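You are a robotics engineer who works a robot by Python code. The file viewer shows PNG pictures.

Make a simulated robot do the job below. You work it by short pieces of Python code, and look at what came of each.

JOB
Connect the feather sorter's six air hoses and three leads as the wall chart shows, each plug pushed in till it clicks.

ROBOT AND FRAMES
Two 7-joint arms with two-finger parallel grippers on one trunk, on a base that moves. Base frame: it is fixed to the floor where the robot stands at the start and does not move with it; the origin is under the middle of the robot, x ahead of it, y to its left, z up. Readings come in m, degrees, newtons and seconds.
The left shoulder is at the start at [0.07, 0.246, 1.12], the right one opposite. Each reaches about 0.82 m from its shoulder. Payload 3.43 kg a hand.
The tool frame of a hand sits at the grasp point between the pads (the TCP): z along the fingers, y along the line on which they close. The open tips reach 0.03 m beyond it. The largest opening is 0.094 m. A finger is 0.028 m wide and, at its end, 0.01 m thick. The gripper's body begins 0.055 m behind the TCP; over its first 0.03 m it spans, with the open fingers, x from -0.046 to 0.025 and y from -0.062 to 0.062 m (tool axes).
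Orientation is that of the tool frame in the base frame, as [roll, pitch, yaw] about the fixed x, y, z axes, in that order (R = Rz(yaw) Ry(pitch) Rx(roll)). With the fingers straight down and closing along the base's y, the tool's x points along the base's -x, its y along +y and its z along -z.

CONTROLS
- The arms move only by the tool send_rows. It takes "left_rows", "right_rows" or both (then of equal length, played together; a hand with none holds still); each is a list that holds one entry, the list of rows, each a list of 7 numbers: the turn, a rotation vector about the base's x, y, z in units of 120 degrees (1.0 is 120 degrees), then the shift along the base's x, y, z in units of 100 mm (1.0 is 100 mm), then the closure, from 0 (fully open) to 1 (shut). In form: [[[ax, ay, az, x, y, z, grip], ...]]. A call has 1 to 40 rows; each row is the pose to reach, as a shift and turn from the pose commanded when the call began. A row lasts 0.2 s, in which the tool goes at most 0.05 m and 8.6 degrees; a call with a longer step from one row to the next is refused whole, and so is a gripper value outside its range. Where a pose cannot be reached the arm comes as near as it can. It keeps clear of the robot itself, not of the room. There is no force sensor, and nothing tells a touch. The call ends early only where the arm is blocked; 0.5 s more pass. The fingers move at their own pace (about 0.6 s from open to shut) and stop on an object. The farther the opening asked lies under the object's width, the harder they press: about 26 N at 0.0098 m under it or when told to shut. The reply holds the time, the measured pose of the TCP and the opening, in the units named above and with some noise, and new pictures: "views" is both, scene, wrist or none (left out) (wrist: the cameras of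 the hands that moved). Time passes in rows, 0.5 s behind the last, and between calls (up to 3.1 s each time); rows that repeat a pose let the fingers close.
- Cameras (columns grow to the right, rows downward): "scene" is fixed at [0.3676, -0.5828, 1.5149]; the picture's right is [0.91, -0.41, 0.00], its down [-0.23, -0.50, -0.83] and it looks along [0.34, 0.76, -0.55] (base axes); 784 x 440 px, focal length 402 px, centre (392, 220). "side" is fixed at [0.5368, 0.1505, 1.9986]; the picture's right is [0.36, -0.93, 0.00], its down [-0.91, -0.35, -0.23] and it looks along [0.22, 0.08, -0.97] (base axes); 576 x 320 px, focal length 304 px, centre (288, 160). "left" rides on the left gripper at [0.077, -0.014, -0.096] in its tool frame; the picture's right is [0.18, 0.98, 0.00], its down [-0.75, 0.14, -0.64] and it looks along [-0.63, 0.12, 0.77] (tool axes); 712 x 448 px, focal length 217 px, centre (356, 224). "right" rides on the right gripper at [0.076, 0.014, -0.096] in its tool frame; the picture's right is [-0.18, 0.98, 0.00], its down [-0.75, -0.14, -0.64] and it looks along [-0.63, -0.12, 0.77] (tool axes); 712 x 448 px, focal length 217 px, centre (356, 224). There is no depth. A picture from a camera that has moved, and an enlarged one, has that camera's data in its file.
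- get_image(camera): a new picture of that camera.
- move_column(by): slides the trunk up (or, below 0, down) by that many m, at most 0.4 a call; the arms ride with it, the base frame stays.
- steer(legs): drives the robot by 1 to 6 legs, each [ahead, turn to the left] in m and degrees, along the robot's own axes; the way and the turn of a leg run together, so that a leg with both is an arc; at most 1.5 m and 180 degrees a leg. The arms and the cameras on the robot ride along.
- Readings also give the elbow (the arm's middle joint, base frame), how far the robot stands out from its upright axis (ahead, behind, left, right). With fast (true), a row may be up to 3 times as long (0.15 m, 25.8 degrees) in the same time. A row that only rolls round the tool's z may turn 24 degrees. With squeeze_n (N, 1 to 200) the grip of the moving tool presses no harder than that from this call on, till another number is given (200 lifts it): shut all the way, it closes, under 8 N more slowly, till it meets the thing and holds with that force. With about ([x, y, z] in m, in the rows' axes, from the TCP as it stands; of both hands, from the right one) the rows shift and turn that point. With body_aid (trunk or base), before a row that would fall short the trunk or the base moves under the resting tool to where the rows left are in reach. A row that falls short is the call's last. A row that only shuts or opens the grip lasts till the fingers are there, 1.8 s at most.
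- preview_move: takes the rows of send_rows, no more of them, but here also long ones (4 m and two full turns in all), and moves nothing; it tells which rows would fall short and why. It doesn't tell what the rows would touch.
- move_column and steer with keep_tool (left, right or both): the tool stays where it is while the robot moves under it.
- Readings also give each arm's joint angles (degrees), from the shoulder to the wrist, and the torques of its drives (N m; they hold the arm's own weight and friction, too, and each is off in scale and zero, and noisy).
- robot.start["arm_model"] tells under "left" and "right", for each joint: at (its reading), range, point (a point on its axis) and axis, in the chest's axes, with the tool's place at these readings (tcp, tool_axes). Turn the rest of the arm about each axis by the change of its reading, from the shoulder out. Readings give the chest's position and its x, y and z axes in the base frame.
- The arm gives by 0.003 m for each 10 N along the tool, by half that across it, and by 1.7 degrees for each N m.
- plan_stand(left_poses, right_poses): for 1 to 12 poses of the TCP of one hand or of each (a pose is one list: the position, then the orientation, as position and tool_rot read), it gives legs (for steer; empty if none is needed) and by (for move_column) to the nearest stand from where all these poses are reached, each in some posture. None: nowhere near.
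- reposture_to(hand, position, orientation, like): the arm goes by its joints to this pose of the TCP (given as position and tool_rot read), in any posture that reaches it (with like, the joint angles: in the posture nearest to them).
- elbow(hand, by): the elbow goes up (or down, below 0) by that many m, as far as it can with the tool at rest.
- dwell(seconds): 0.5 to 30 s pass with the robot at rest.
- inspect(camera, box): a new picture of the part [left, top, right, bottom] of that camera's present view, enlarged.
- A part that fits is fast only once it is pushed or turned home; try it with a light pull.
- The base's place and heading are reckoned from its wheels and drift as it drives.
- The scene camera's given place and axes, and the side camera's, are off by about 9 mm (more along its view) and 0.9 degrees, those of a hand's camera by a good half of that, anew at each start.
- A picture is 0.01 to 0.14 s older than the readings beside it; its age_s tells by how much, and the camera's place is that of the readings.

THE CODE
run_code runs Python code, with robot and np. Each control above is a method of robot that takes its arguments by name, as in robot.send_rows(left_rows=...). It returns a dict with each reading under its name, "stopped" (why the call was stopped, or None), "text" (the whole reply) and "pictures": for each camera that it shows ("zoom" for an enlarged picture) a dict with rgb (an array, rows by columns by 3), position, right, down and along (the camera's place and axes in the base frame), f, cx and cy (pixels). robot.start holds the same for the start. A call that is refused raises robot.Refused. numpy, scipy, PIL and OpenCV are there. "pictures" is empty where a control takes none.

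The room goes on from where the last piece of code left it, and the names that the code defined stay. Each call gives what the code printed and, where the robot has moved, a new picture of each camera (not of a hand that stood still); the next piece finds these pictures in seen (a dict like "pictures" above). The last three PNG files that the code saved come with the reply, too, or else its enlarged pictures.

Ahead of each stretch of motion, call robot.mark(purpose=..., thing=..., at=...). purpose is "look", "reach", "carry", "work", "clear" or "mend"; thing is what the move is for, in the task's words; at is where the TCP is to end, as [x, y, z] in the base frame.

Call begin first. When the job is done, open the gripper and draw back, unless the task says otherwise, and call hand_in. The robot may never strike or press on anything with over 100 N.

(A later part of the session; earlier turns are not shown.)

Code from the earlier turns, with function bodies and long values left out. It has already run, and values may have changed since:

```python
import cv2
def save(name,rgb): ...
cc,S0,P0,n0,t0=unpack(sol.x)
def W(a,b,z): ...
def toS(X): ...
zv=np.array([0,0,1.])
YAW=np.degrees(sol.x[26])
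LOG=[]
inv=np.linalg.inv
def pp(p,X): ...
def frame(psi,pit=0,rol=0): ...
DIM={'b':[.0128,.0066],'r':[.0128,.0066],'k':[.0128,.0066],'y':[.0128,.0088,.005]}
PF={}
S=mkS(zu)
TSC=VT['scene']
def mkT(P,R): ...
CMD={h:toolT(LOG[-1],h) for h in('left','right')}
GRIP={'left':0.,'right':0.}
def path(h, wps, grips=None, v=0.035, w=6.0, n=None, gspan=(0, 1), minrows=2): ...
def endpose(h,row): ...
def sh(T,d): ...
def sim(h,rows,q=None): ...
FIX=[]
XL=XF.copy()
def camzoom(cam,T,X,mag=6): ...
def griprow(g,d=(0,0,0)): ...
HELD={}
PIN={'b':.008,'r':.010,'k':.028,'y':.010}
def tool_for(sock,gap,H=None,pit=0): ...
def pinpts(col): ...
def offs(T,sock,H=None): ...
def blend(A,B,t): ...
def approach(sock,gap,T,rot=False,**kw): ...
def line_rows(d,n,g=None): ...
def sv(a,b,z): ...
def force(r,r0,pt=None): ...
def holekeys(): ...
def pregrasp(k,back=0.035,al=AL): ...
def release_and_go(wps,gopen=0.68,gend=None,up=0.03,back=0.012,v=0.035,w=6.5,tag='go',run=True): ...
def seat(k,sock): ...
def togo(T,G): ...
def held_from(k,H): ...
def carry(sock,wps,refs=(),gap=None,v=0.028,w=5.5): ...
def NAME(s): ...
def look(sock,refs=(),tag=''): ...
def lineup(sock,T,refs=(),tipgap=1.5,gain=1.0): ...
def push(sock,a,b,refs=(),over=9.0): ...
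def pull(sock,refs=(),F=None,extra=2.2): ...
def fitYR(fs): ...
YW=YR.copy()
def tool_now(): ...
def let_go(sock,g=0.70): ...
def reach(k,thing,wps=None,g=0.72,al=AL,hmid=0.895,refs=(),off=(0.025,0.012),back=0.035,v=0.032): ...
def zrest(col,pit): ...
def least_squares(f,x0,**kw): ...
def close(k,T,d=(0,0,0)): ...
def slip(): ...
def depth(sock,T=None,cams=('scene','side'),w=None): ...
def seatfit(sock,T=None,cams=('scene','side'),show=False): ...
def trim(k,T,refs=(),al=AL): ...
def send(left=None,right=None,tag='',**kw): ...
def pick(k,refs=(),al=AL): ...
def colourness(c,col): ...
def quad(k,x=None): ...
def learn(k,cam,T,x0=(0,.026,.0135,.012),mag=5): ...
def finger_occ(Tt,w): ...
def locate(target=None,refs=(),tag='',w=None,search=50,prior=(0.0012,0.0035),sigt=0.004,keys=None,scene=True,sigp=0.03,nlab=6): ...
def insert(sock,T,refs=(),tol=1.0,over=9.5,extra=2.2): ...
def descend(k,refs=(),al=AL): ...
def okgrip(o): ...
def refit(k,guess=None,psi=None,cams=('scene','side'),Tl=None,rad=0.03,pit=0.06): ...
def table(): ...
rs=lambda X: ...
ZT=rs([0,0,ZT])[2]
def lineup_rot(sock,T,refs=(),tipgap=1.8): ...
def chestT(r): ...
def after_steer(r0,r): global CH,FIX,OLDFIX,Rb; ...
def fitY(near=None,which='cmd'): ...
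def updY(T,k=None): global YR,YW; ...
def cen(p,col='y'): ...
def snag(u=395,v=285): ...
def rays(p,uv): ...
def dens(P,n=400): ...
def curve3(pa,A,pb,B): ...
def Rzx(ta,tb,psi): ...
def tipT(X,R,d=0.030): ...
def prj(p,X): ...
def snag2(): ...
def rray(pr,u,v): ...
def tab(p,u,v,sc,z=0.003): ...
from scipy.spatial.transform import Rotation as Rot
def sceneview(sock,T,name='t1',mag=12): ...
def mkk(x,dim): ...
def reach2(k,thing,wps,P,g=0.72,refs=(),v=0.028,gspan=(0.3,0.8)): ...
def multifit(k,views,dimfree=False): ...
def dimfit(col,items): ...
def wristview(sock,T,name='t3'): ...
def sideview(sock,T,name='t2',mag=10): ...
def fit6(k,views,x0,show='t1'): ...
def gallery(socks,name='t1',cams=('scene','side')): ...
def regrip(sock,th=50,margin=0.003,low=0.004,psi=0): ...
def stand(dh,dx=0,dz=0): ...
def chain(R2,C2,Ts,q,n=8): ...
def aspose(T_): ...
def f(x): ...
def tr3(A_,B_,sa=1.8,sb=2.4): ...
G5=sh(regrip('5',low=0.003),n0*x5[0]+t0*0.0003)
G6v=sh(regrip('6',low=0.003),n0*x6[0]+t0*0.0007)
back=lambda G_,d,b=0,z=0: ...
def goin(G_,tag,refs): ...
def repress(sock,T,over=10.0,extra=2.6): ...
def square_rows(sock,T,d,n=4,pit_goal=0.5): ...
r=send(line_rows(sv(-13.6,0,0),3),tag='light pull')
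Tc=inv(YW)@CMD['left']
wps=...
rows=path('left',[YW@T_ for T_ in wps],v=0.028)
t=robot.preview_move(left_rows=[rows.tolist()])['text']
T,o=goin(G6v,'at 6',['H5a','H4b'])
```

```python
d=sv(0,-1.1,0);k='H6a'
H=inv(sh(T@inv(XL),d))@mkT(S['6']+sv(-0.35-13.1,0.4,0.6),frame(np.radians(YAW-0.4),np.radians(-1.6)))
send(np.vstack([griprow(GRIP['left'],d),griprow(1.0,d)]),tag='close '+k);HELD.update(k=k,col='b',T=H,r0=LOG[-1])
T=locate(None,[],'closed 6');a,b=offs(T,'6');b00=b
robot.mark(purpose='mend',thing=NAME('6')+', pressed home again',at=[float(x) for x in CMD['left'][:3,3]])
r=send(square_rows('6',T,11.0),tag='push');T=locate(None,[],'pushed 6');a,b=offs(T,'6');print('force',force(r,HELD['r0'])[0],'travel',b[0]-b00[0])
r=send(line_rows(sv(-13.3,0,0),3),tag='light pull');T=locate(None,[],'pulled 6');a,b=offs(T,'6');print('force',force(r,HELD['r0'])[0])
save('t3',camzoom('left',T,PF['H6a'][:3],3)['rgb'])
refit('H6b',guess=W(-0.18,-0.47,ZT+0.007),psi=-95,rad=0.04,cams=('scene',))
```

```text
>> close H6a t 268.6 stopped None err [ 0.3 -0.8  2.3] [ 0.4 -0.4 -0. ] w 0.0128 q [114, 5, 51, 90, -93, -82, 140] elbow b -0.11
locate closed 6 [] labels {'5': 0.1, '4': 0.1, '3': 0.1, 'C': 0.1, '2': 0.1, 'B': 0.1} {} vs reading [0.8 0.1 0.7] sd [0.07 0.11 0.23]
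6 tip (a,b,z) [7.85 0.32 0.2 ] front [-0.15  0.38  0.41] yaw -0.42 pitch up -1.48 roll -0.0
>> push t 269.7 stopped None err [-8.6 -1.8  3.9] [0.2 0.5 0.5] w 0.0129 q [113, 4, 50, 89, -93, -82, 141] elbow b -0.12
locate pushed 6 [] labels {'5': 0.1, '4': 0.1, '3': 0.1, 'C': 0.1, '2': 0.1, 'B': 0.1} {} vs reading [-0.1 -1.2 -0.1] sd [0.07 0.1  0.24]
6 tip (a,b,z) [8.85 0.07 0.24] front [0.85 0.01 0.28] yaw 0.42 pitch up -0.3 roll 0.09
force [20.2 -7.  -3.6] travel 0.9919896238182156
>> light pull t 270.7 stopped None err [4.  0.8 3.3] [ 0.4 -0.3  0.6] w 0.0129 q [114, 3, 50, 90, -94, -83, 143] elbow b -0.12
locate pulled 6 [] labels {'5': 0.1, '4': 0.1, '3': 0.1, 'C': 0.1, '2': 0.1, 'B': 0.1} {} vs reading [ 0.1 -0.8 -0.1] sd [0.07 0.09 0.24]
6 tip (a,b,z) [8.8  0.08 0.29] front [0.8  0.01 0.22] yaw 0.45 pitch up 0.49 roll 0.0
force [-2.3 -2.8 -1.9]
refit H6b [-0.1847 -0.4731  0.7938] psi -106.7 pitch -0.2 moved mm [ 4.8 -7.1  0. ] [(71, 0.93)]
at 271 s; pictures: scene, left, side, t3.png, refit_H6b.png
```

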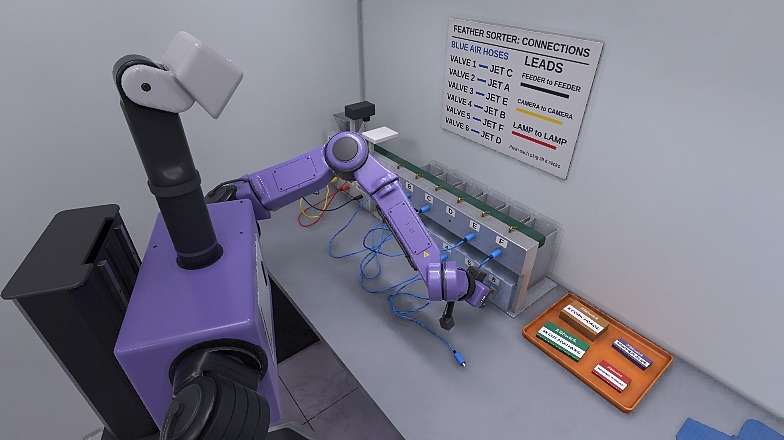

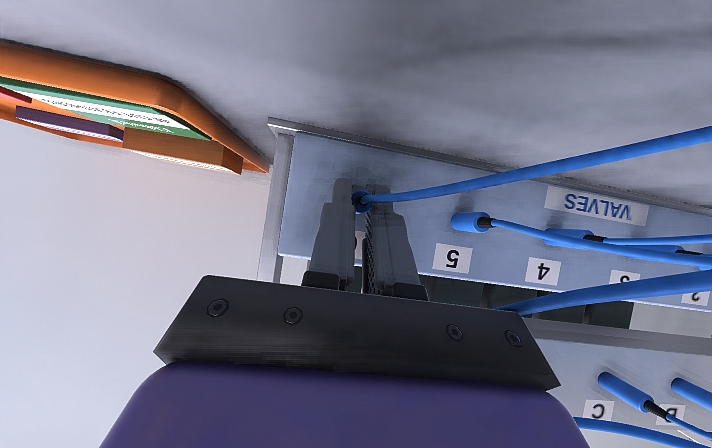

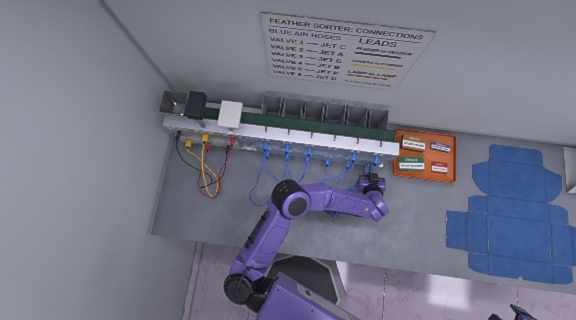

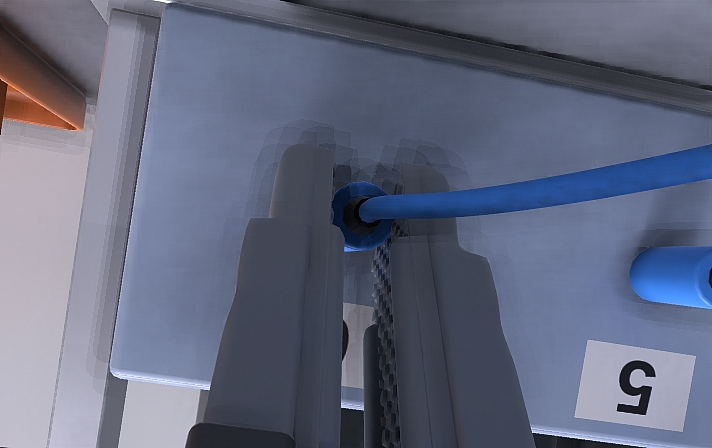

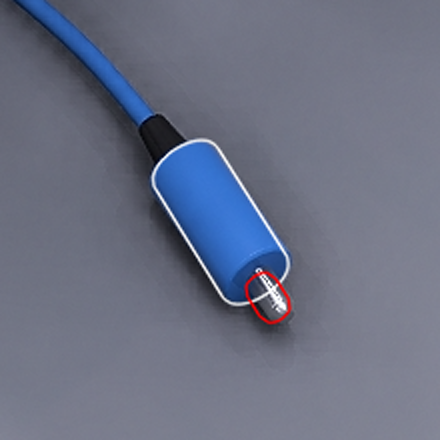

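```python
refit('H6b',guess=PF['H6b'][:3],psi=-104,cams=('scene',),pit=0.2)
c=PF['H6b'][:3];x=fit6('H6b',[camzoom('scene',TSC,c,8)],np.r_[c,np.radians(YAW-103),-0.12,0])
PF['H6b'][3]=x[3];PF['H6b'][4]=np.clip(x[4],-0.2,0);PF['H6b'][2]=zrest('b',PF['H6b'][4])
ALH=float(np.clip(22+np.degrees(PF['H6b'][4]),14,22));print(ALH)
G,P=pregrasp('H6b',al=ALH);Tc=inv(YW)@CMD['left']
w3=blend(back(Tc,0.1),P,0.35);w3[:3,3]=W(-0.16,-0.455,0.96);w4=blend(back(Tc,0.1),P,0.85);w4[:3,3]=W(-0.185,-0.46,0.935)
wpsH=[back(Tc,0.035),back(Tc,0.085,-0.03,0.005),w3,w4,sh(P,zv*0.025)]
rows=path('left',[YW@T_ for T_ in wpsH]+[YW@P,YW@G],v=0.03,w=7);print(len(rows))
print(robot.preview_move(left_rows=[rows.tolist()])['text']);print(sim('left',rows)[::3].round(0))
for row in rows[::2]:
    T_=inv(YW)@endpose('left',row);print(toS(T_[:3,3]).round(3),'cam',toS((T_@XL)[:3,3]).round(3),'corner +y',toS((T_@[-.025,.062,-.055,1])[:3]).round(3))
```

```text
refit H6b [-0.1847 -0.4731  0.7939] psi -103.9 pitch 0.3 moved mm [-0. -0.  0.] [(72, 0.09)]
fit6 H6b [-0.1809 -0.4702  0.7877] psi -101.6 pitch,roll [-3.1 -4.7] lowest -6.79 [(95, 0.15)]
18.932237684052215
25
every row is in reach
[[115.   4.  51.  93. -93. -84. 144.   0.]
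 [121.  -0.  56.  95. -83. -92. 147.   0.]
 [123.   2.  63.  98. -81. -91. 138.   0.]
 [121.  11.  70. 104. -83. -83. 110.   0.]
 [117.  16.  75. 105. -81. -77.  86.   0.]
 [112.  19.  79. 103. -74. -74.  61.   0.]
 [106.  20.  83.  98. -64. -76.  36.   0.]
 [ 97.  19.  83.  92. -58. -79.  13.   0.]
 [ 92.  16.  80.  89. -65. -73.  11.   0.]]
[-0.047 -0.4    0.858] cam [-0.167 -0.416  0.852] corner +y [-0.075 -0.338  0.912]
[-0.081 -0.41   0.887] cam [-0.201 -0.427  0.881] corner +y [-0.11  -0.348  0.941]
[-0.111 -0.435  0.915] cam [-0.232 -0.45   0.909] corner +y [-0.139 -0.373  0.969]
[-0.133 -0.445  0.938] cam [-0.255 -0.442  0.936] corner +y [-0.149 -0.382  0.995]
[-0.151 -0.452  0.955] cam [-0.267 -0.419  0.962] corner +y [-0.147 -0.392  1.017]
[-0.162 -0.455  0.96 ] cam [-0.267 -0.397  0.976] corner +y [-0.142 -0.403  1.026]
[-0.17  -0.457  0.958] cam [-0.261 -0.381  0.983] corner +y [-0.138 -0.414  1.025]
[-0.178 -0.459  0.954] cam [-0.251 -0.368  0.988] corner +y [-0.134 -0.427  1.021]
[-0.183 -0.46   0.947] cam [-0.235 -0.358  0.989] corner +y [-0.131 -0.441  1.013]
[-0.185 -0.46   0.937] cam [-0.214 -0.353  0.987] corner +y [-0.128 -0.456  1.001]
[-0.181 -0.453  0.902] cam [-0.182 -0.346  0.961] corner +y [-0.122 -0.467  0.963]
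[-0.18 -0.45  0.85] cam [-0.175 -0.345  0.911] corner +y [-0.12  -0.468  0.91 ]
[-0.182 -0.461  0.82 ] cam [-0.177 -0.356  0.881] corner +y [-0.123 -0.479  0.881]
at 271 s; pictures: scene, side, refit_H6b.png, t1.png
```

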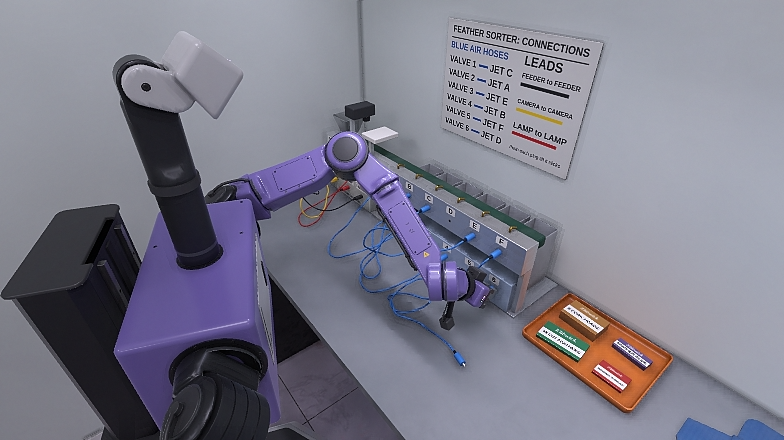

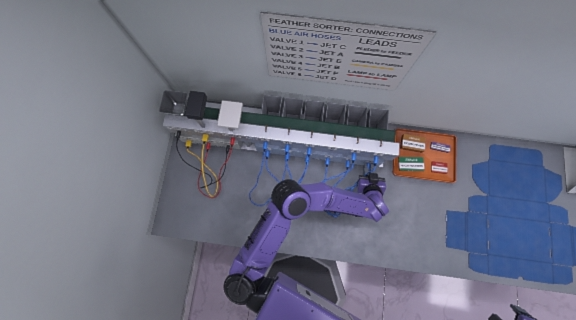

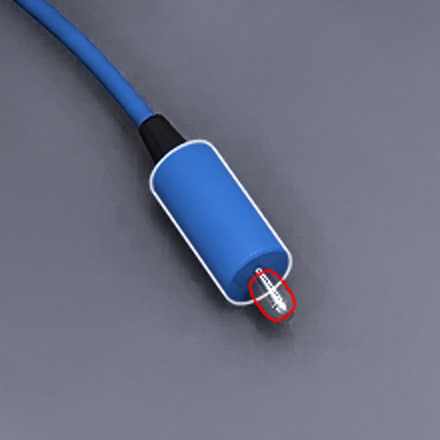

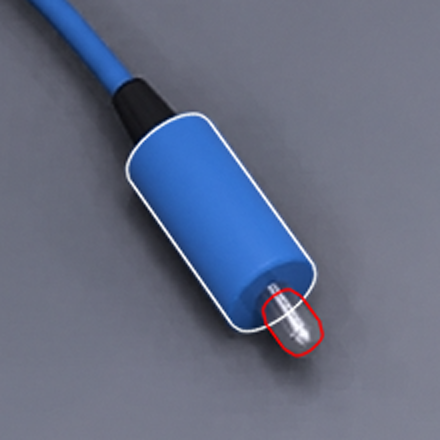

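```python
PF['H6b'][3]=np.radians(YAW-103);PF['H6b'][4]=np.radians(-1.5);PF['H6b'][2]=zrest('b',PF['H6b'][4]);ALH=21
let_go('6',0.72)
G,P=pregrasp('H6b',al=ALH);robot.mark(purpose='reach',thing='air hose plug for jet D',at=[float(x) for x in (YW@G)[:3,3]])
rows=path('left',[YW@T_ for T_ in wpsH[:-1]]+[YW@sh(P,zv*0.025),YW@P],v=0.032,w=7.2)
send(rows,tag='pre H6b');T=locate('H6b',[],'pre H6b',sigt=0.0015,prior=(0.002,0.004))
G,P=pregrasp('H6b',al=ALH);togo(T,G);seatfit('6');seatfit('5');seatfit('F')
save('t1',camzoom('scene',TSC,W(-0.14,-0.38,0.85),3.5)['rgb'])
```

```text
>> open t 271.3 stopped None err [ 3.2 -2.1  2.8] [-0.1 -0.2  0. ] w 0.0265 q [114, 3, 50, 90, -94, -83, 143] elbow b -0.12
>> pre H6b t 276.7 stopped None err [ 0.1 -2.8  2.2] [-0.2 -0.1 -0. ] w 0.0265 q [93, 21, 84, 93, -63, -76, 10] elbow b -0.05
locate pre H6b [] labels {} {'H6b': (139, 0.2)} vs reading [ 0.9 -2.3 -2.4] sd [0.75 0.7  0.7 ] plug shift [-0.72 -0.01] -0.4 pitch up -0.8
to go fwd,left,up [  8.93  -0.76 -30.59] yaw -0.4
seat 6 front (a,b,z) mm [ 0.6  -0.09 -0.03] yaw,pitch up [0.1 0.3] [('scene', 64, 0.15), ('side', 41, 0.24)]
seat 5 front (a,b,z) mm [ 0.75 -0.1  -0.04] yaw,pitch up [0.  0.1] [('scene', 29, 0.27), ('side', 40, 0.25)]
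seat F front (a,b,z) mm [-0.04 -0.03 -0.05] yaw,pitch up [-1.5  2.6] [('scene', 68, 0.18), ('side', 46, 0.49)]
at 277 s; pictures: scene, left, side, loc.png, t1.png
```

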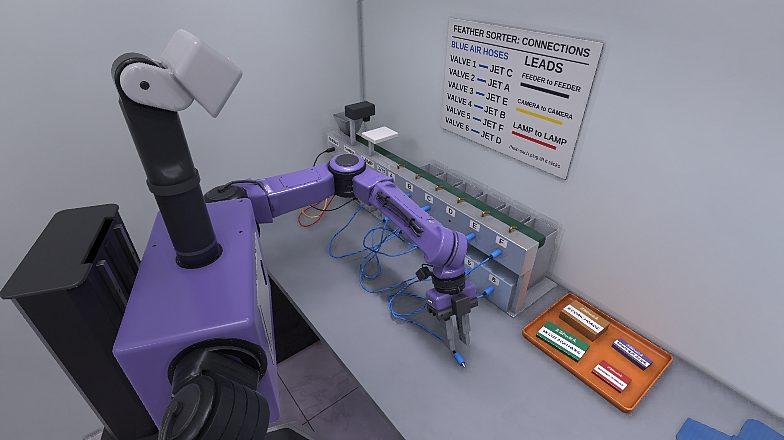

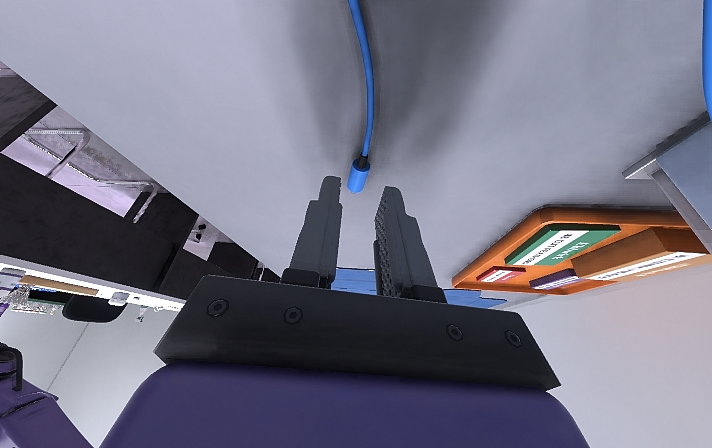

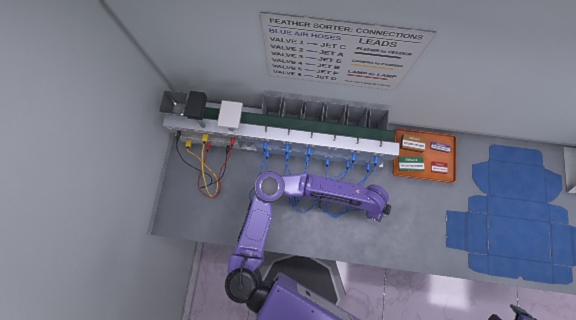

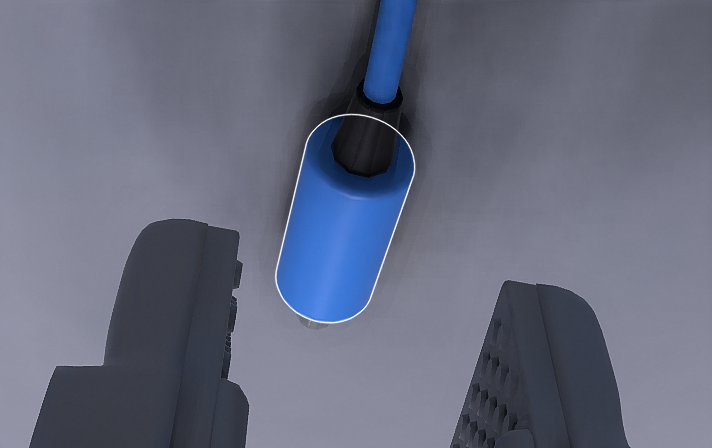

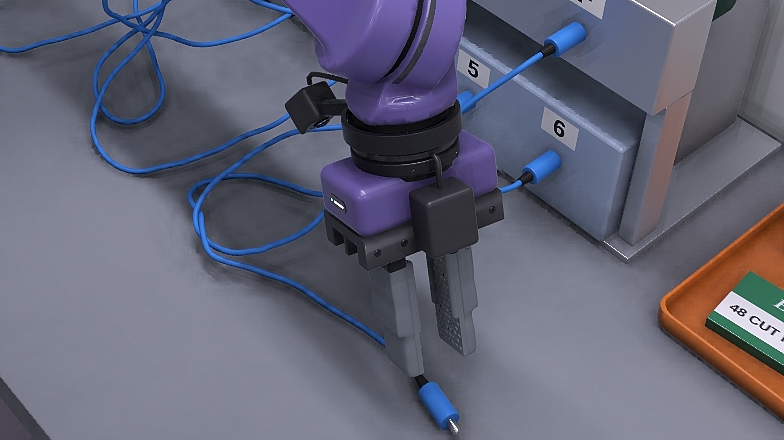

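```python
ps=camzoom('scene',TSC,PF['H6b'][:3]+zv*0.035,7);im=cv2.resize(ps['rgb'],None,fx=2,fy=2,interpolation=cv2.INTER_CUBIC).copy()
Tt=T@inv(XL);w=LOG[-1]['left_grip_width']
for Tq,c in((Tt,(255,255,0)),(sh(Tt,sv(-0.9,2.3,2.4)),(255,0,0))):
    for s_ in(-1,1):
        X=np.array([[x,s_*(w/2+y),z] for x,y,z in((.0143,0,0.01),(.0143,0,.0303),(-.0143,0,.0303),(-.0143,0,.01))])@Tq[:3,:3].T+Tq[:3,3]
        cv2.polylines(im,[(pp(ps,X)*2).astype(np.int32)],False,c,1,cv2.LINE_AA)
save('t1',im[200:800,450:1150]); print('YW predicts',(toS((inv(YW)@CMD['left'])[:3,3])-toS(Tt[:3,3]))*1000)
```

```text
YW predicts [0.3501 1.6778 1.1129]
at 277 s; pictures: t1.png
```

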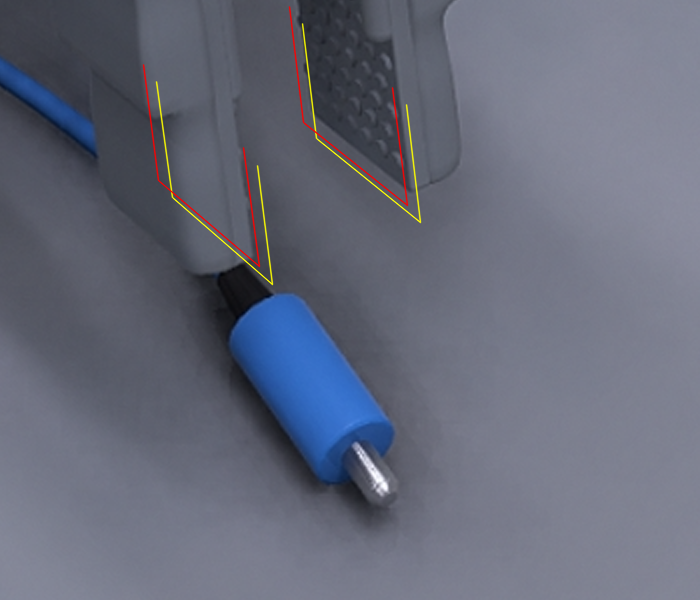

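```python
FIX.pop();updY(T)
refit('H6b',guess=PF['H6b'][:3],psi=-103.5,cams=('scene',),pit=0.03)
PF0=PF['H6b'].copy()
T=locate('H6b',[],'labels pre H6b',sigt=0.001,prior=(0.0004,0.002),sigp=0.1)
G,P=pregrasp('H6b',al=ALH);togo(T,G);print((toS((inv(YW)@CMD['left'])[:3,3])-toS((T@inv(XL))[:3,3]))*1000)
```

```text
refit H6b [-0.1854 -0.4729  0.7939] psi -103.8 pitch -0.5 moved mm [ 0.   0.  -0.1] [(72, 0.12)]
locate labels pre H6b [] labels {} {'H6b': (139, 0.3)} vs reading [ 0.8 -0.5 -0.5] sd [0.43 0.34 0.75] plug shift [-0.1  -0.12] 0.3 pitch up 1.4
to go fwd,left,up [ 10.75  -0.45 -32.38] yaw -0.5
[0.5344 1.8655 0.3879]
at 277 s; pictures: refit_H6b.png, loc.png
```

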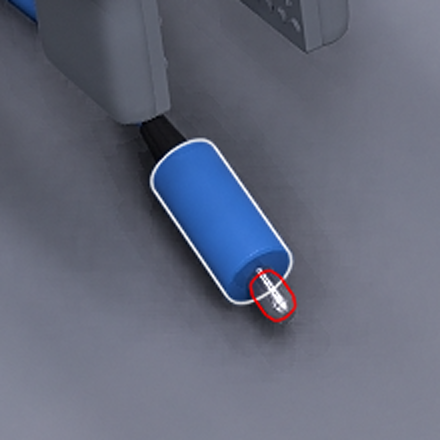

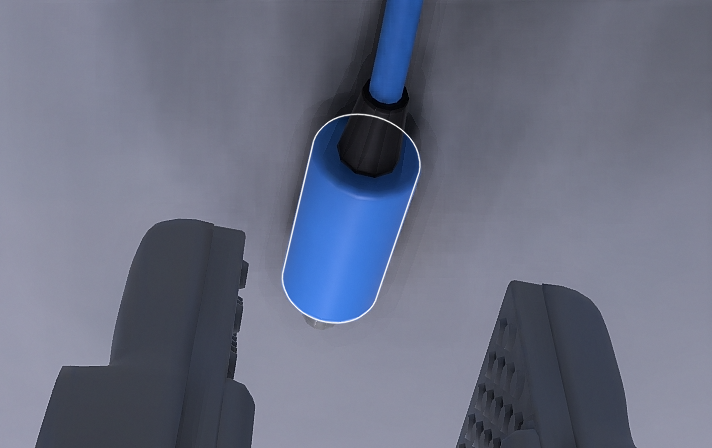

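```python
PF['H6b'][4]=0;PF['H6b'][2]=zrest('b',0);G,P=pregrasp('H6b',al=ALH)
Tt=T@inv(XL);e=np.r_[G[:2,2],0];e/=np.linalg.norm(e)
C=CMD['left'].copy();C[:3,3]+=G[:3,3]-Tt[:3,3]-e*0.0004+zv*0.0003;C[:3,:3]=G[:3,:3]@Tt[:3,:3].T@C[:3,:3]
send(path('left',[sh(C,-C[:3,2]*0.012),C],v=0.02),tag='down H6b')
T=locate('H6b',[],'labels at H6b',sigt=0.0005,prior=(0.0006,0.002),sigp=0.03);G,P=pregrasp('H6b',al=ALH);o=togo(T,G);print(okgrip(o))
if okgrip(o): close('H6b',T)
save('t1',camzoom('scene',TSC,PF['H6b'][:3]+zv*0.01,9)['rgb'])
```

```text
>> down H6b t 277.9 stopped None err [-0.4 -0.2  2. ] [ 0.2 -0.1 -0. ] w 0.0265 q [89, 18, 83, 90, -66, -74, 9] elbow b -0.06
locate labels at H6b [] labels {} {'H6b': (138, 0.2)} vs reading [ 0.8 -3.8 -1.6] sd [0.33 0.35 0.44] plug shift [0.08 0.16] 0.1 pitch up -0.5
to go fwd,left,up [-0.4  -0.18  0.94] yaw 0.0
True
>> close H6b t 278.4 stopped None err [-0.3 -0.4  1.8] [ 0.2 -0.1 -0. ] w 0.0122 q [89, 18, 83, 90, -66, -74, 9] elbow b -0.06
in hand: n 23 res 0.31 shift (along,left,up) mm [ 0.27 -0.27  0.04] yaw,pitch-down [ 0.07 -0.11]
held H6b [-3.19 -0.27 28.67] [-0.934  0.001  0.358] finger margin 2.54
at 278 s; pictures: scene, left, side, loc.png, inhand.png, t1.png
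```

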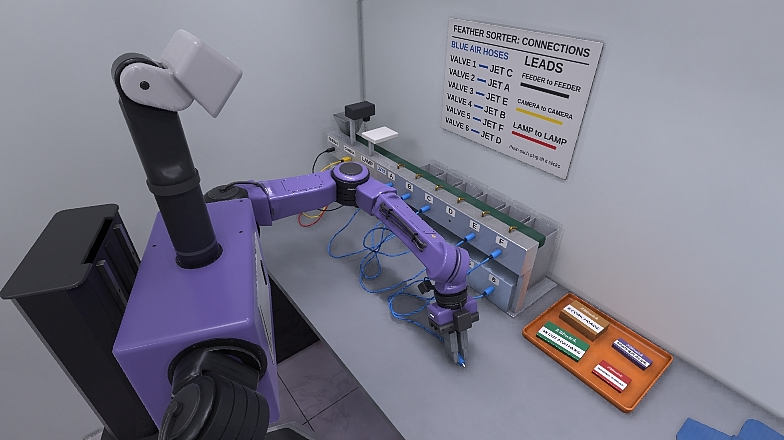

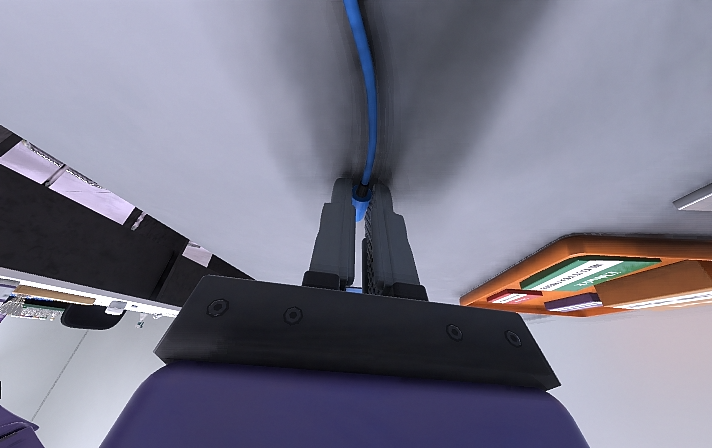

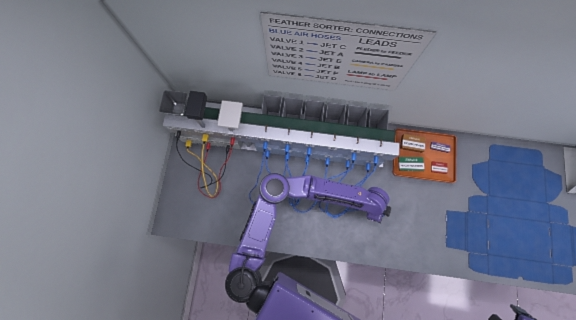

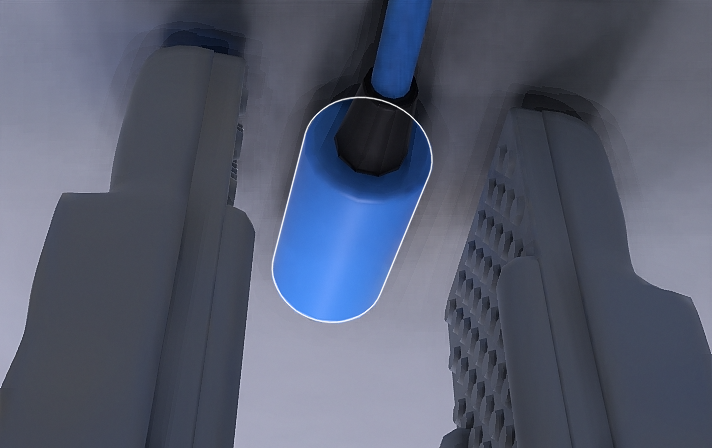

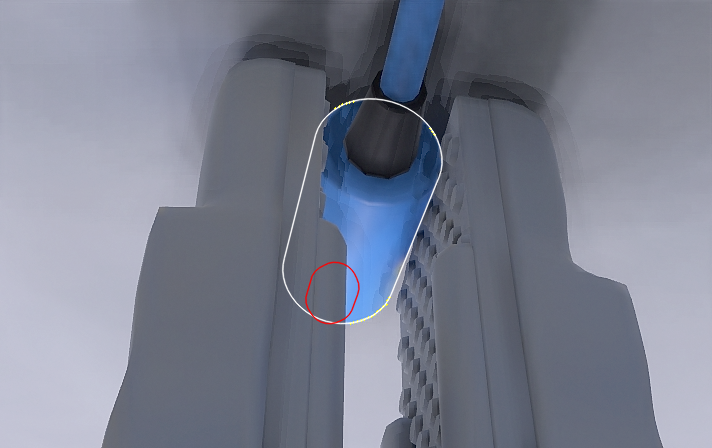

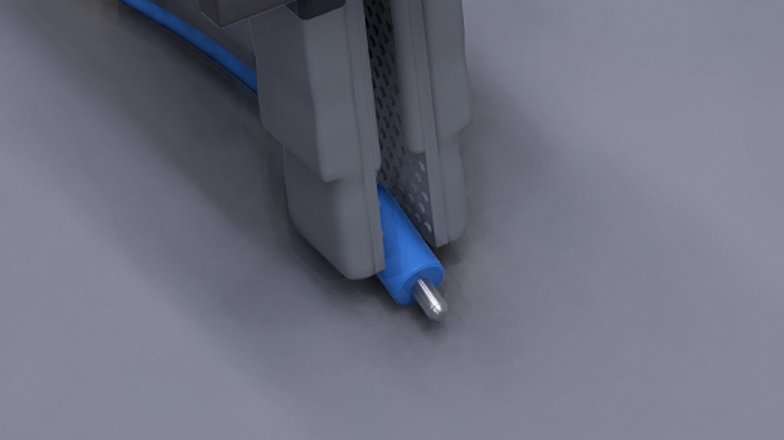

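```python
Tc=inv(YW)@CMD['left'];Te=sh(tool_for('D',0.06),zv*0.008)
w1=sh(Tc,sv(-2,8,35));w2=blend(Tc,Te,0.35);w2[:3,3]=W(-0.195,-0.395,0.935);w3=blend(Tc,Te,0.8);w3[:3,3]=W(-0.16,-0.295,0.992)
RF=['H3a','H1a']
T=carry('D',[w1,w2,w3,Te],refs=RF,gap=PIN['b']+0.006,v=0.032,w=7)
sceneview('D',T);sideview('D',T)
ps=camzoom('scene',TSC,W(-0.12,-0.3,0.88),3.5);save('t3',cv2.resize(ps['rgb'],None,fx=1.7,fy=1.7,interpolation=cv2.INTER_CUBIC))
```

```text
every row is in reach
>> to D t 283.4 stopped None err [0.1 0.3 1.5] [ 0.1 -0.2 -0. ] w 0.0122 q [129, 41, 60, 104, -56, -92, 106] elbow b 0.08
locate pre D [] labels {'E': 0.1, 'C': 0.1, 'F': 0.1, 'B': 0.1, '4': 0.1, '5': 0.1} {'H3a': (137, 2.1), 'H1a': (131, 1.3)} vs reading [ 0.8 -0.4 -0.1] sd [0.07 0.08 0.03]
slip (along,left,up) mm [ 0.13 -0.06  0.03] pitch-down,yaw [ 0.29 -0.13]
D tip (a,b,z) [-5.23  1.22 -1.26] front [-13.23   1.23  -1.23] yaw -0.03 pitch up -0.2 roll -0.01
at 283 s; pictures: scene, left, side, t1.png, t2.png, t3.png
```

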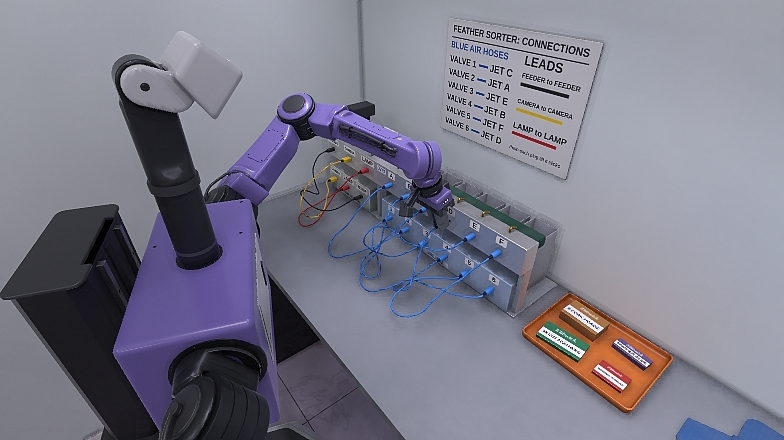

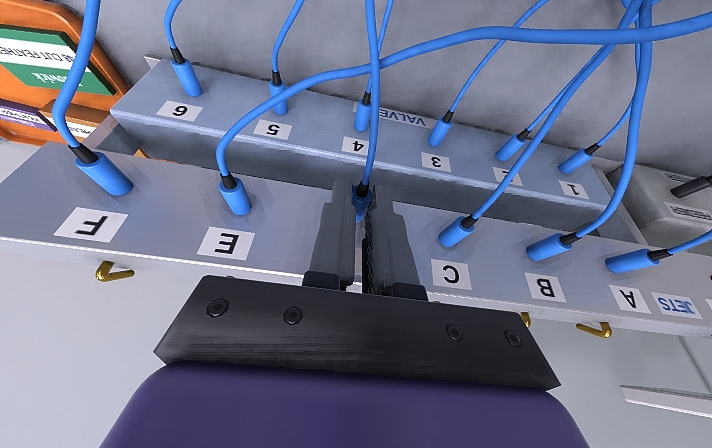

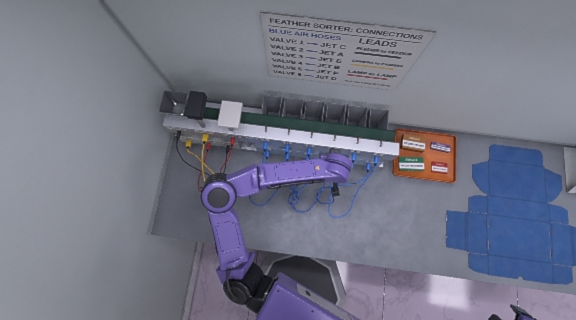

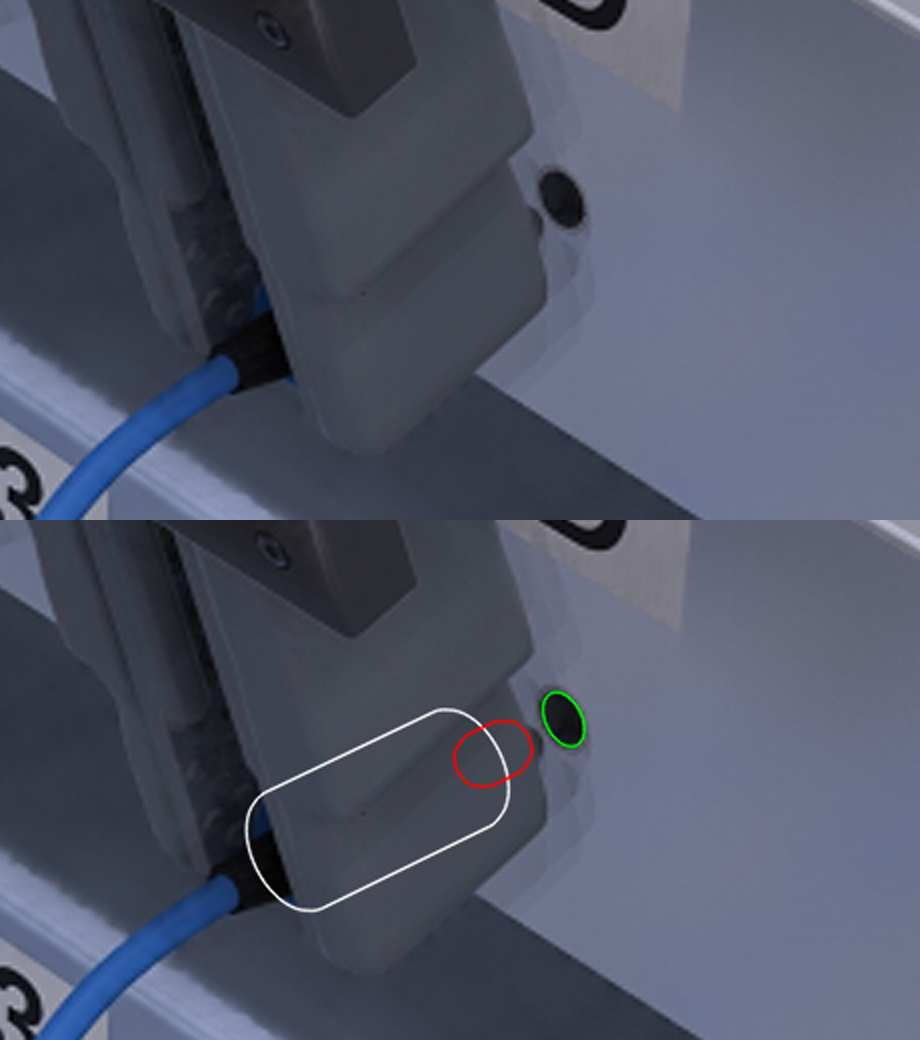

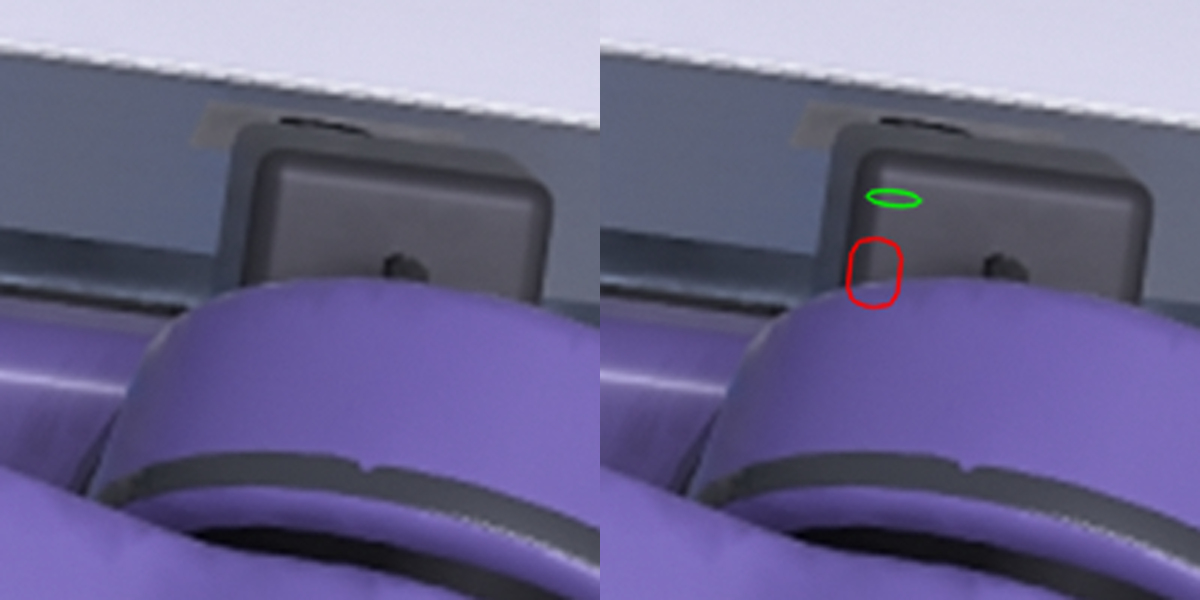

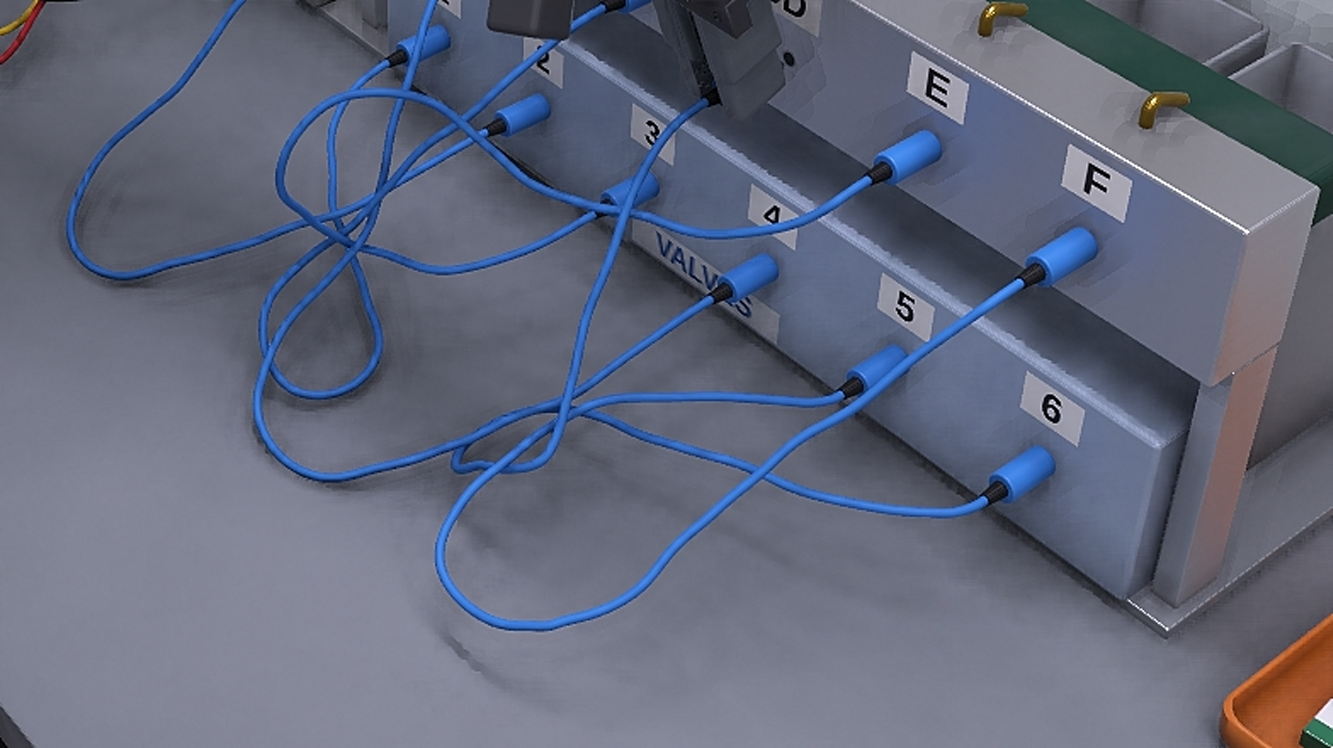

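```python
PIN['b']=0.0093
T,ok=insert('D',T,[],tol=1.0,over=9.5,extra=2.6);print(ok);sceneview('D',T)
for s_ in 'FE56': seatfit(s_,T)
```

```text
D tip (a,b,z) [-3.93  1.22 -1.27] front [-13.23   1.23  -1.23] yaw -0.03 pitch up -0.2 roll -0.01
D tip (a,b,z) [-3.93  1.22 -1.27] front [-13.23   1.23  -1.23] yaw -0.03 pitch up -0.2 roll -0.01
>> line up t 284.2 stopped None err [-0.3  0.7  2.5] [ 0.1 -0.1  0.1] w 0.0122 q [129, 41, 60, 103, -55, -92, 105] elbow b 0.07
locate line D [] labels {'E': 0.3, 'C': 0.1, 'F': 0.1, 'B': 0.1, '4': 0.1, '5': 0.1} {} vs reading [ 0.  -1.  -0.4] sd [0.07 0.09 0.03]
D tip (a,b,z) [-2.2  -0.17  0.67] front [-11.5   -0.16   0.71] yaw -0.02 pitch up -0.23 roll -0.03
>> push t 286.0 stopped None err [-10.   -2.2   3.9] [-0.2  1.1 -0. ] w 0.0121 q [128, 39, 60, 98, -54, -92, 102] elbow b 0.06
locate pushed D [] labels {'E': 0.1, 'C': 0.1, 'F': 0.1, 'B': 0.1, '4': 0.1, '5': 0.1} {} vs reading [ 0.1 -0.3 -0.3] sd [0.06 0.07 0.02]
D tip (a,b,z) [ 8.24 -0.35  0.71] front [-1.05 -0.33  0.95] yaw -0.11 pitch up -1.49 roll 0.1
slip (along,left,up) mm [0.05 0.03 0.05] pitch-down,yaw [-0.44  0.11]
D tip (a,b,z) [ 8.17 -0.16  1.02] front [-1.13 -0.18  1.14] yaw 0.12 pitch up -0.75 roll 0.1
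force [24.  -2.6  1.5]
depth along the line of sight 0.51
>> light pull t 287.0 stopped None err [2.2 0.5 3.2] [ 0.1 -0.   0.3] w 0.0121 q [129, 40, 60, 101, -55, -92, 103] elbow b 0.07
locate pulled D [] labels {'E': 0.1, 'C': 0.1, 'F': 0.1, 'B': 0.1, '4': 0.1, '5': 0.1} {} vs reading [-0.9 -0.1 -0.3] sd [0.06 0.07 0.02]
D tip (a,b,z) [ 8.08 -0.14  1.17] front [-1.22 -0.18  1.08] yaw 0.24 pitch up 0.52 roll -0.01
force [ 2.  -0.3 -3.1]
True
seat F front (a,b,z) mm [ 0.25  0.26 -0.42] yaw,pitch up [-0.8  1.6] [('scene', 68, 0.24), ('side', 46, 0.55), ('left', 140, 1.39)]
seat E front (a,b,z) mm [0.46 0.18 0.33] yaw,pitch up [0.5 1.6] [('scene', 65, 0.22), ('side', 35, 0.53), ('left', 138, 0.27)]
seat 5 front (a,b,z) mm [0.87 0.03 0.18] yaw,pitch up [1.7 3.7] [('scene', 48, 0.3), ('side', 0, None), ('left', 105, 0.18)]
seat 6 front (a,b,z) mm [ 0.57  0.02 -0.03] yaw,pitch up [0.5 0.2] [('scene', 64, 0.13), ('side', 41, 0.2), ('left', 141, 0.32)]
at 287 s; pictures: scene, left, side, inhand.png, t1.png
```

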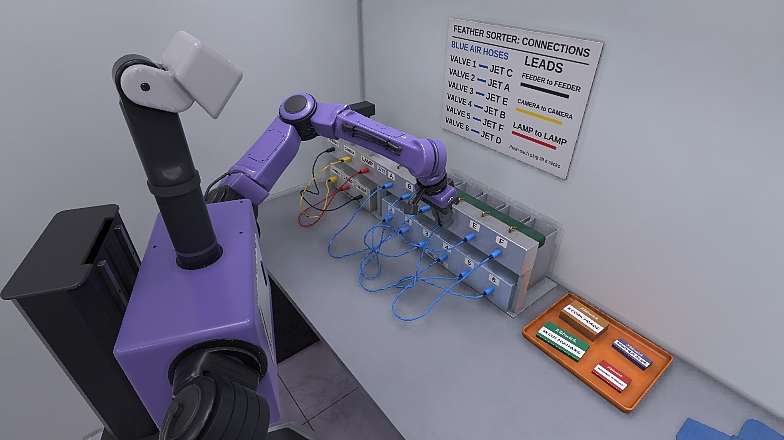

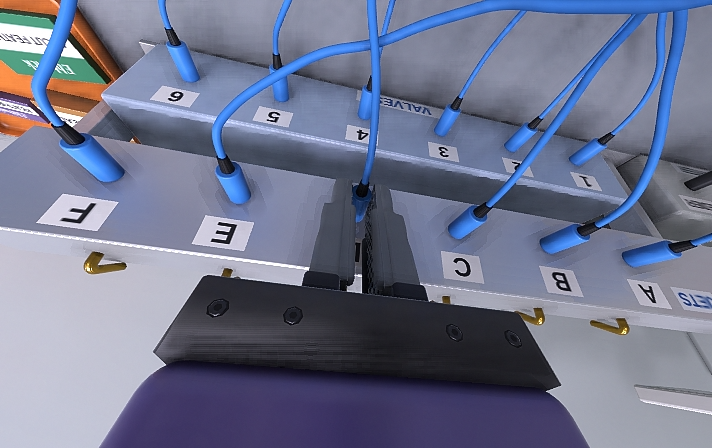

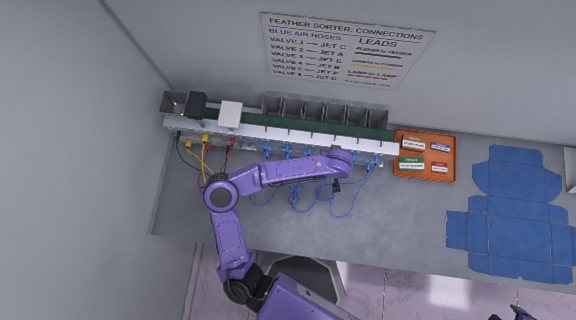

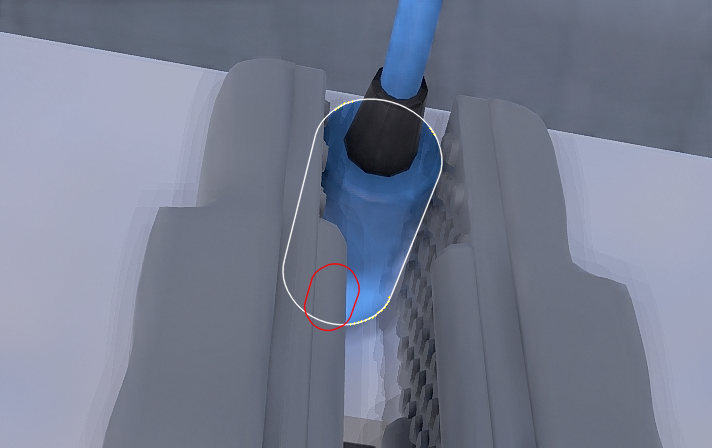

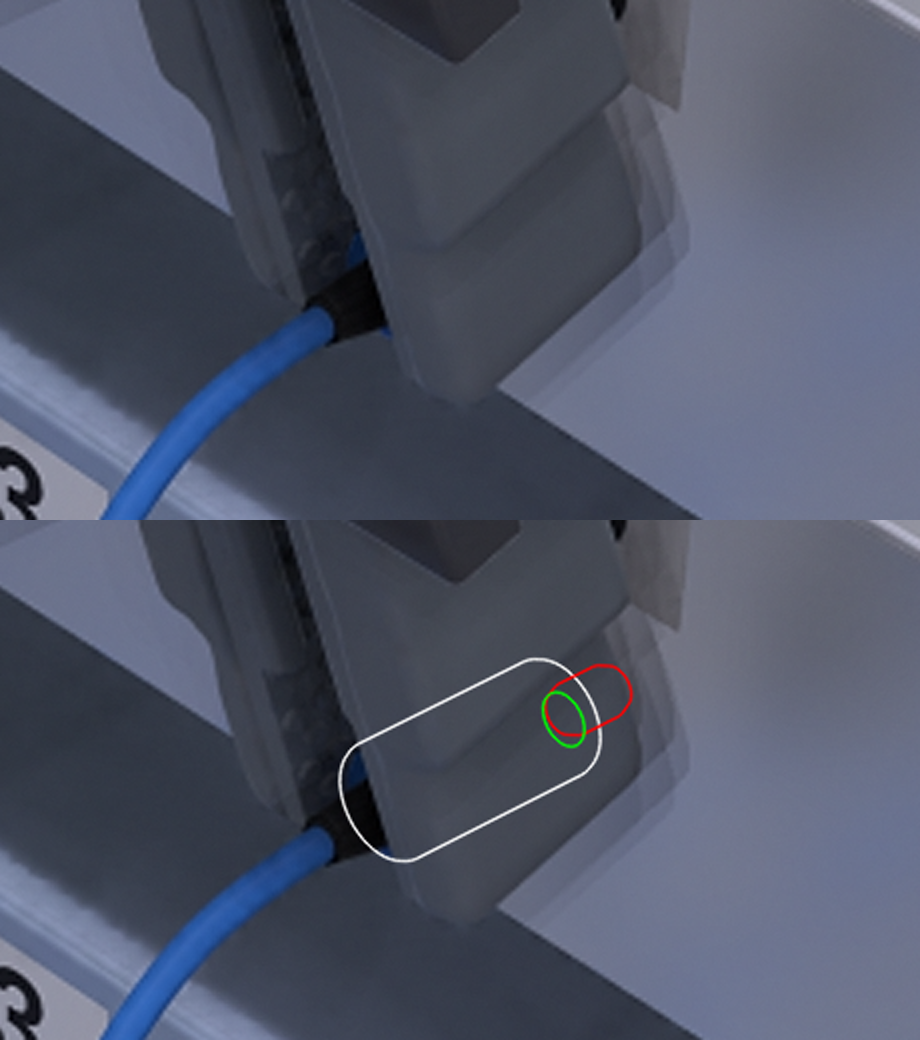

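```python
r=send(line_rows(sv(-2.2,0,0),1),tag='light pull');T,a,b=look('D',[],'pulled');print('force',force(r,HELD['r0'])[0]);slip();offs(T,'D')
for i in range(2): xF,(cF,RF_)=seatfit('F',T,show=True)
seatfit('F');seatfit('E');gallery(['4','5','6','E','F'])
```

```text
>> light pull t 287.4 stopped None err [4.1 1.  3. ] [ 0.3 -0.4  0.1] w 0.0121 q [129, 40, 60, 101, -56, -92, 104] elbow b 0.07
locate pulled D [] labels {'E': 0.1, 'C': 0.1, 'F': 0.1, 'B': 0.1, '4': 0.1, '5': 0.1} {} vs reading [-0.8 -0.2 -0.2] sd [0.06 0.07 0.02]
D tip (a,b,z) [ 8.03 -0.13  1.17] front [-1.27 -0.17  1.05] yaw 0.27 pitch up 0.79 roll 0.01
force [-4.3 -0.2 -2. ]
slip (along,left,up) mm [0.08 0.01 0.05] pitch-down,yaw [-0.41  0.07]
D tip (a,b,z) [ 8.06 -0.16  1.17] front [-1.24 -0.2   1.04] yaw 0.23 pitch up 0.76 roll 0.01
seat F front (a,b,z) mm [ 0.23  0.23 -0.2 ] yaw,pitch up [-0.9  2.5] [('scene', 69, 0.29), ('side', 46, 0.42), ('left', 140, 0.78)]
seat F front (a,b,z) mm [ 0.25  0.34 -0.46] yaw,pitch up [-0.5  1.4] [('scene', 69, 0.18), ('side', 46, 0.39), ('left', 139, 0.99)]
seat F front (a,b,z) mm [-0.06 -0.04 -0.07] yaw,pitch up [-1.5  2.2] [('scene', 69, 0.21), ('side', 46, 0.51)]
seat E front (a,b,z) mm [ 0.4  -0.02  0.02] yaw,pitch up [-0.2  0.2] [('scene', 64, 0.16), ('side', 36, 0.41)]
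at 287 s; pictures: scene, side, inhand.png, seat.png, t1.png
```

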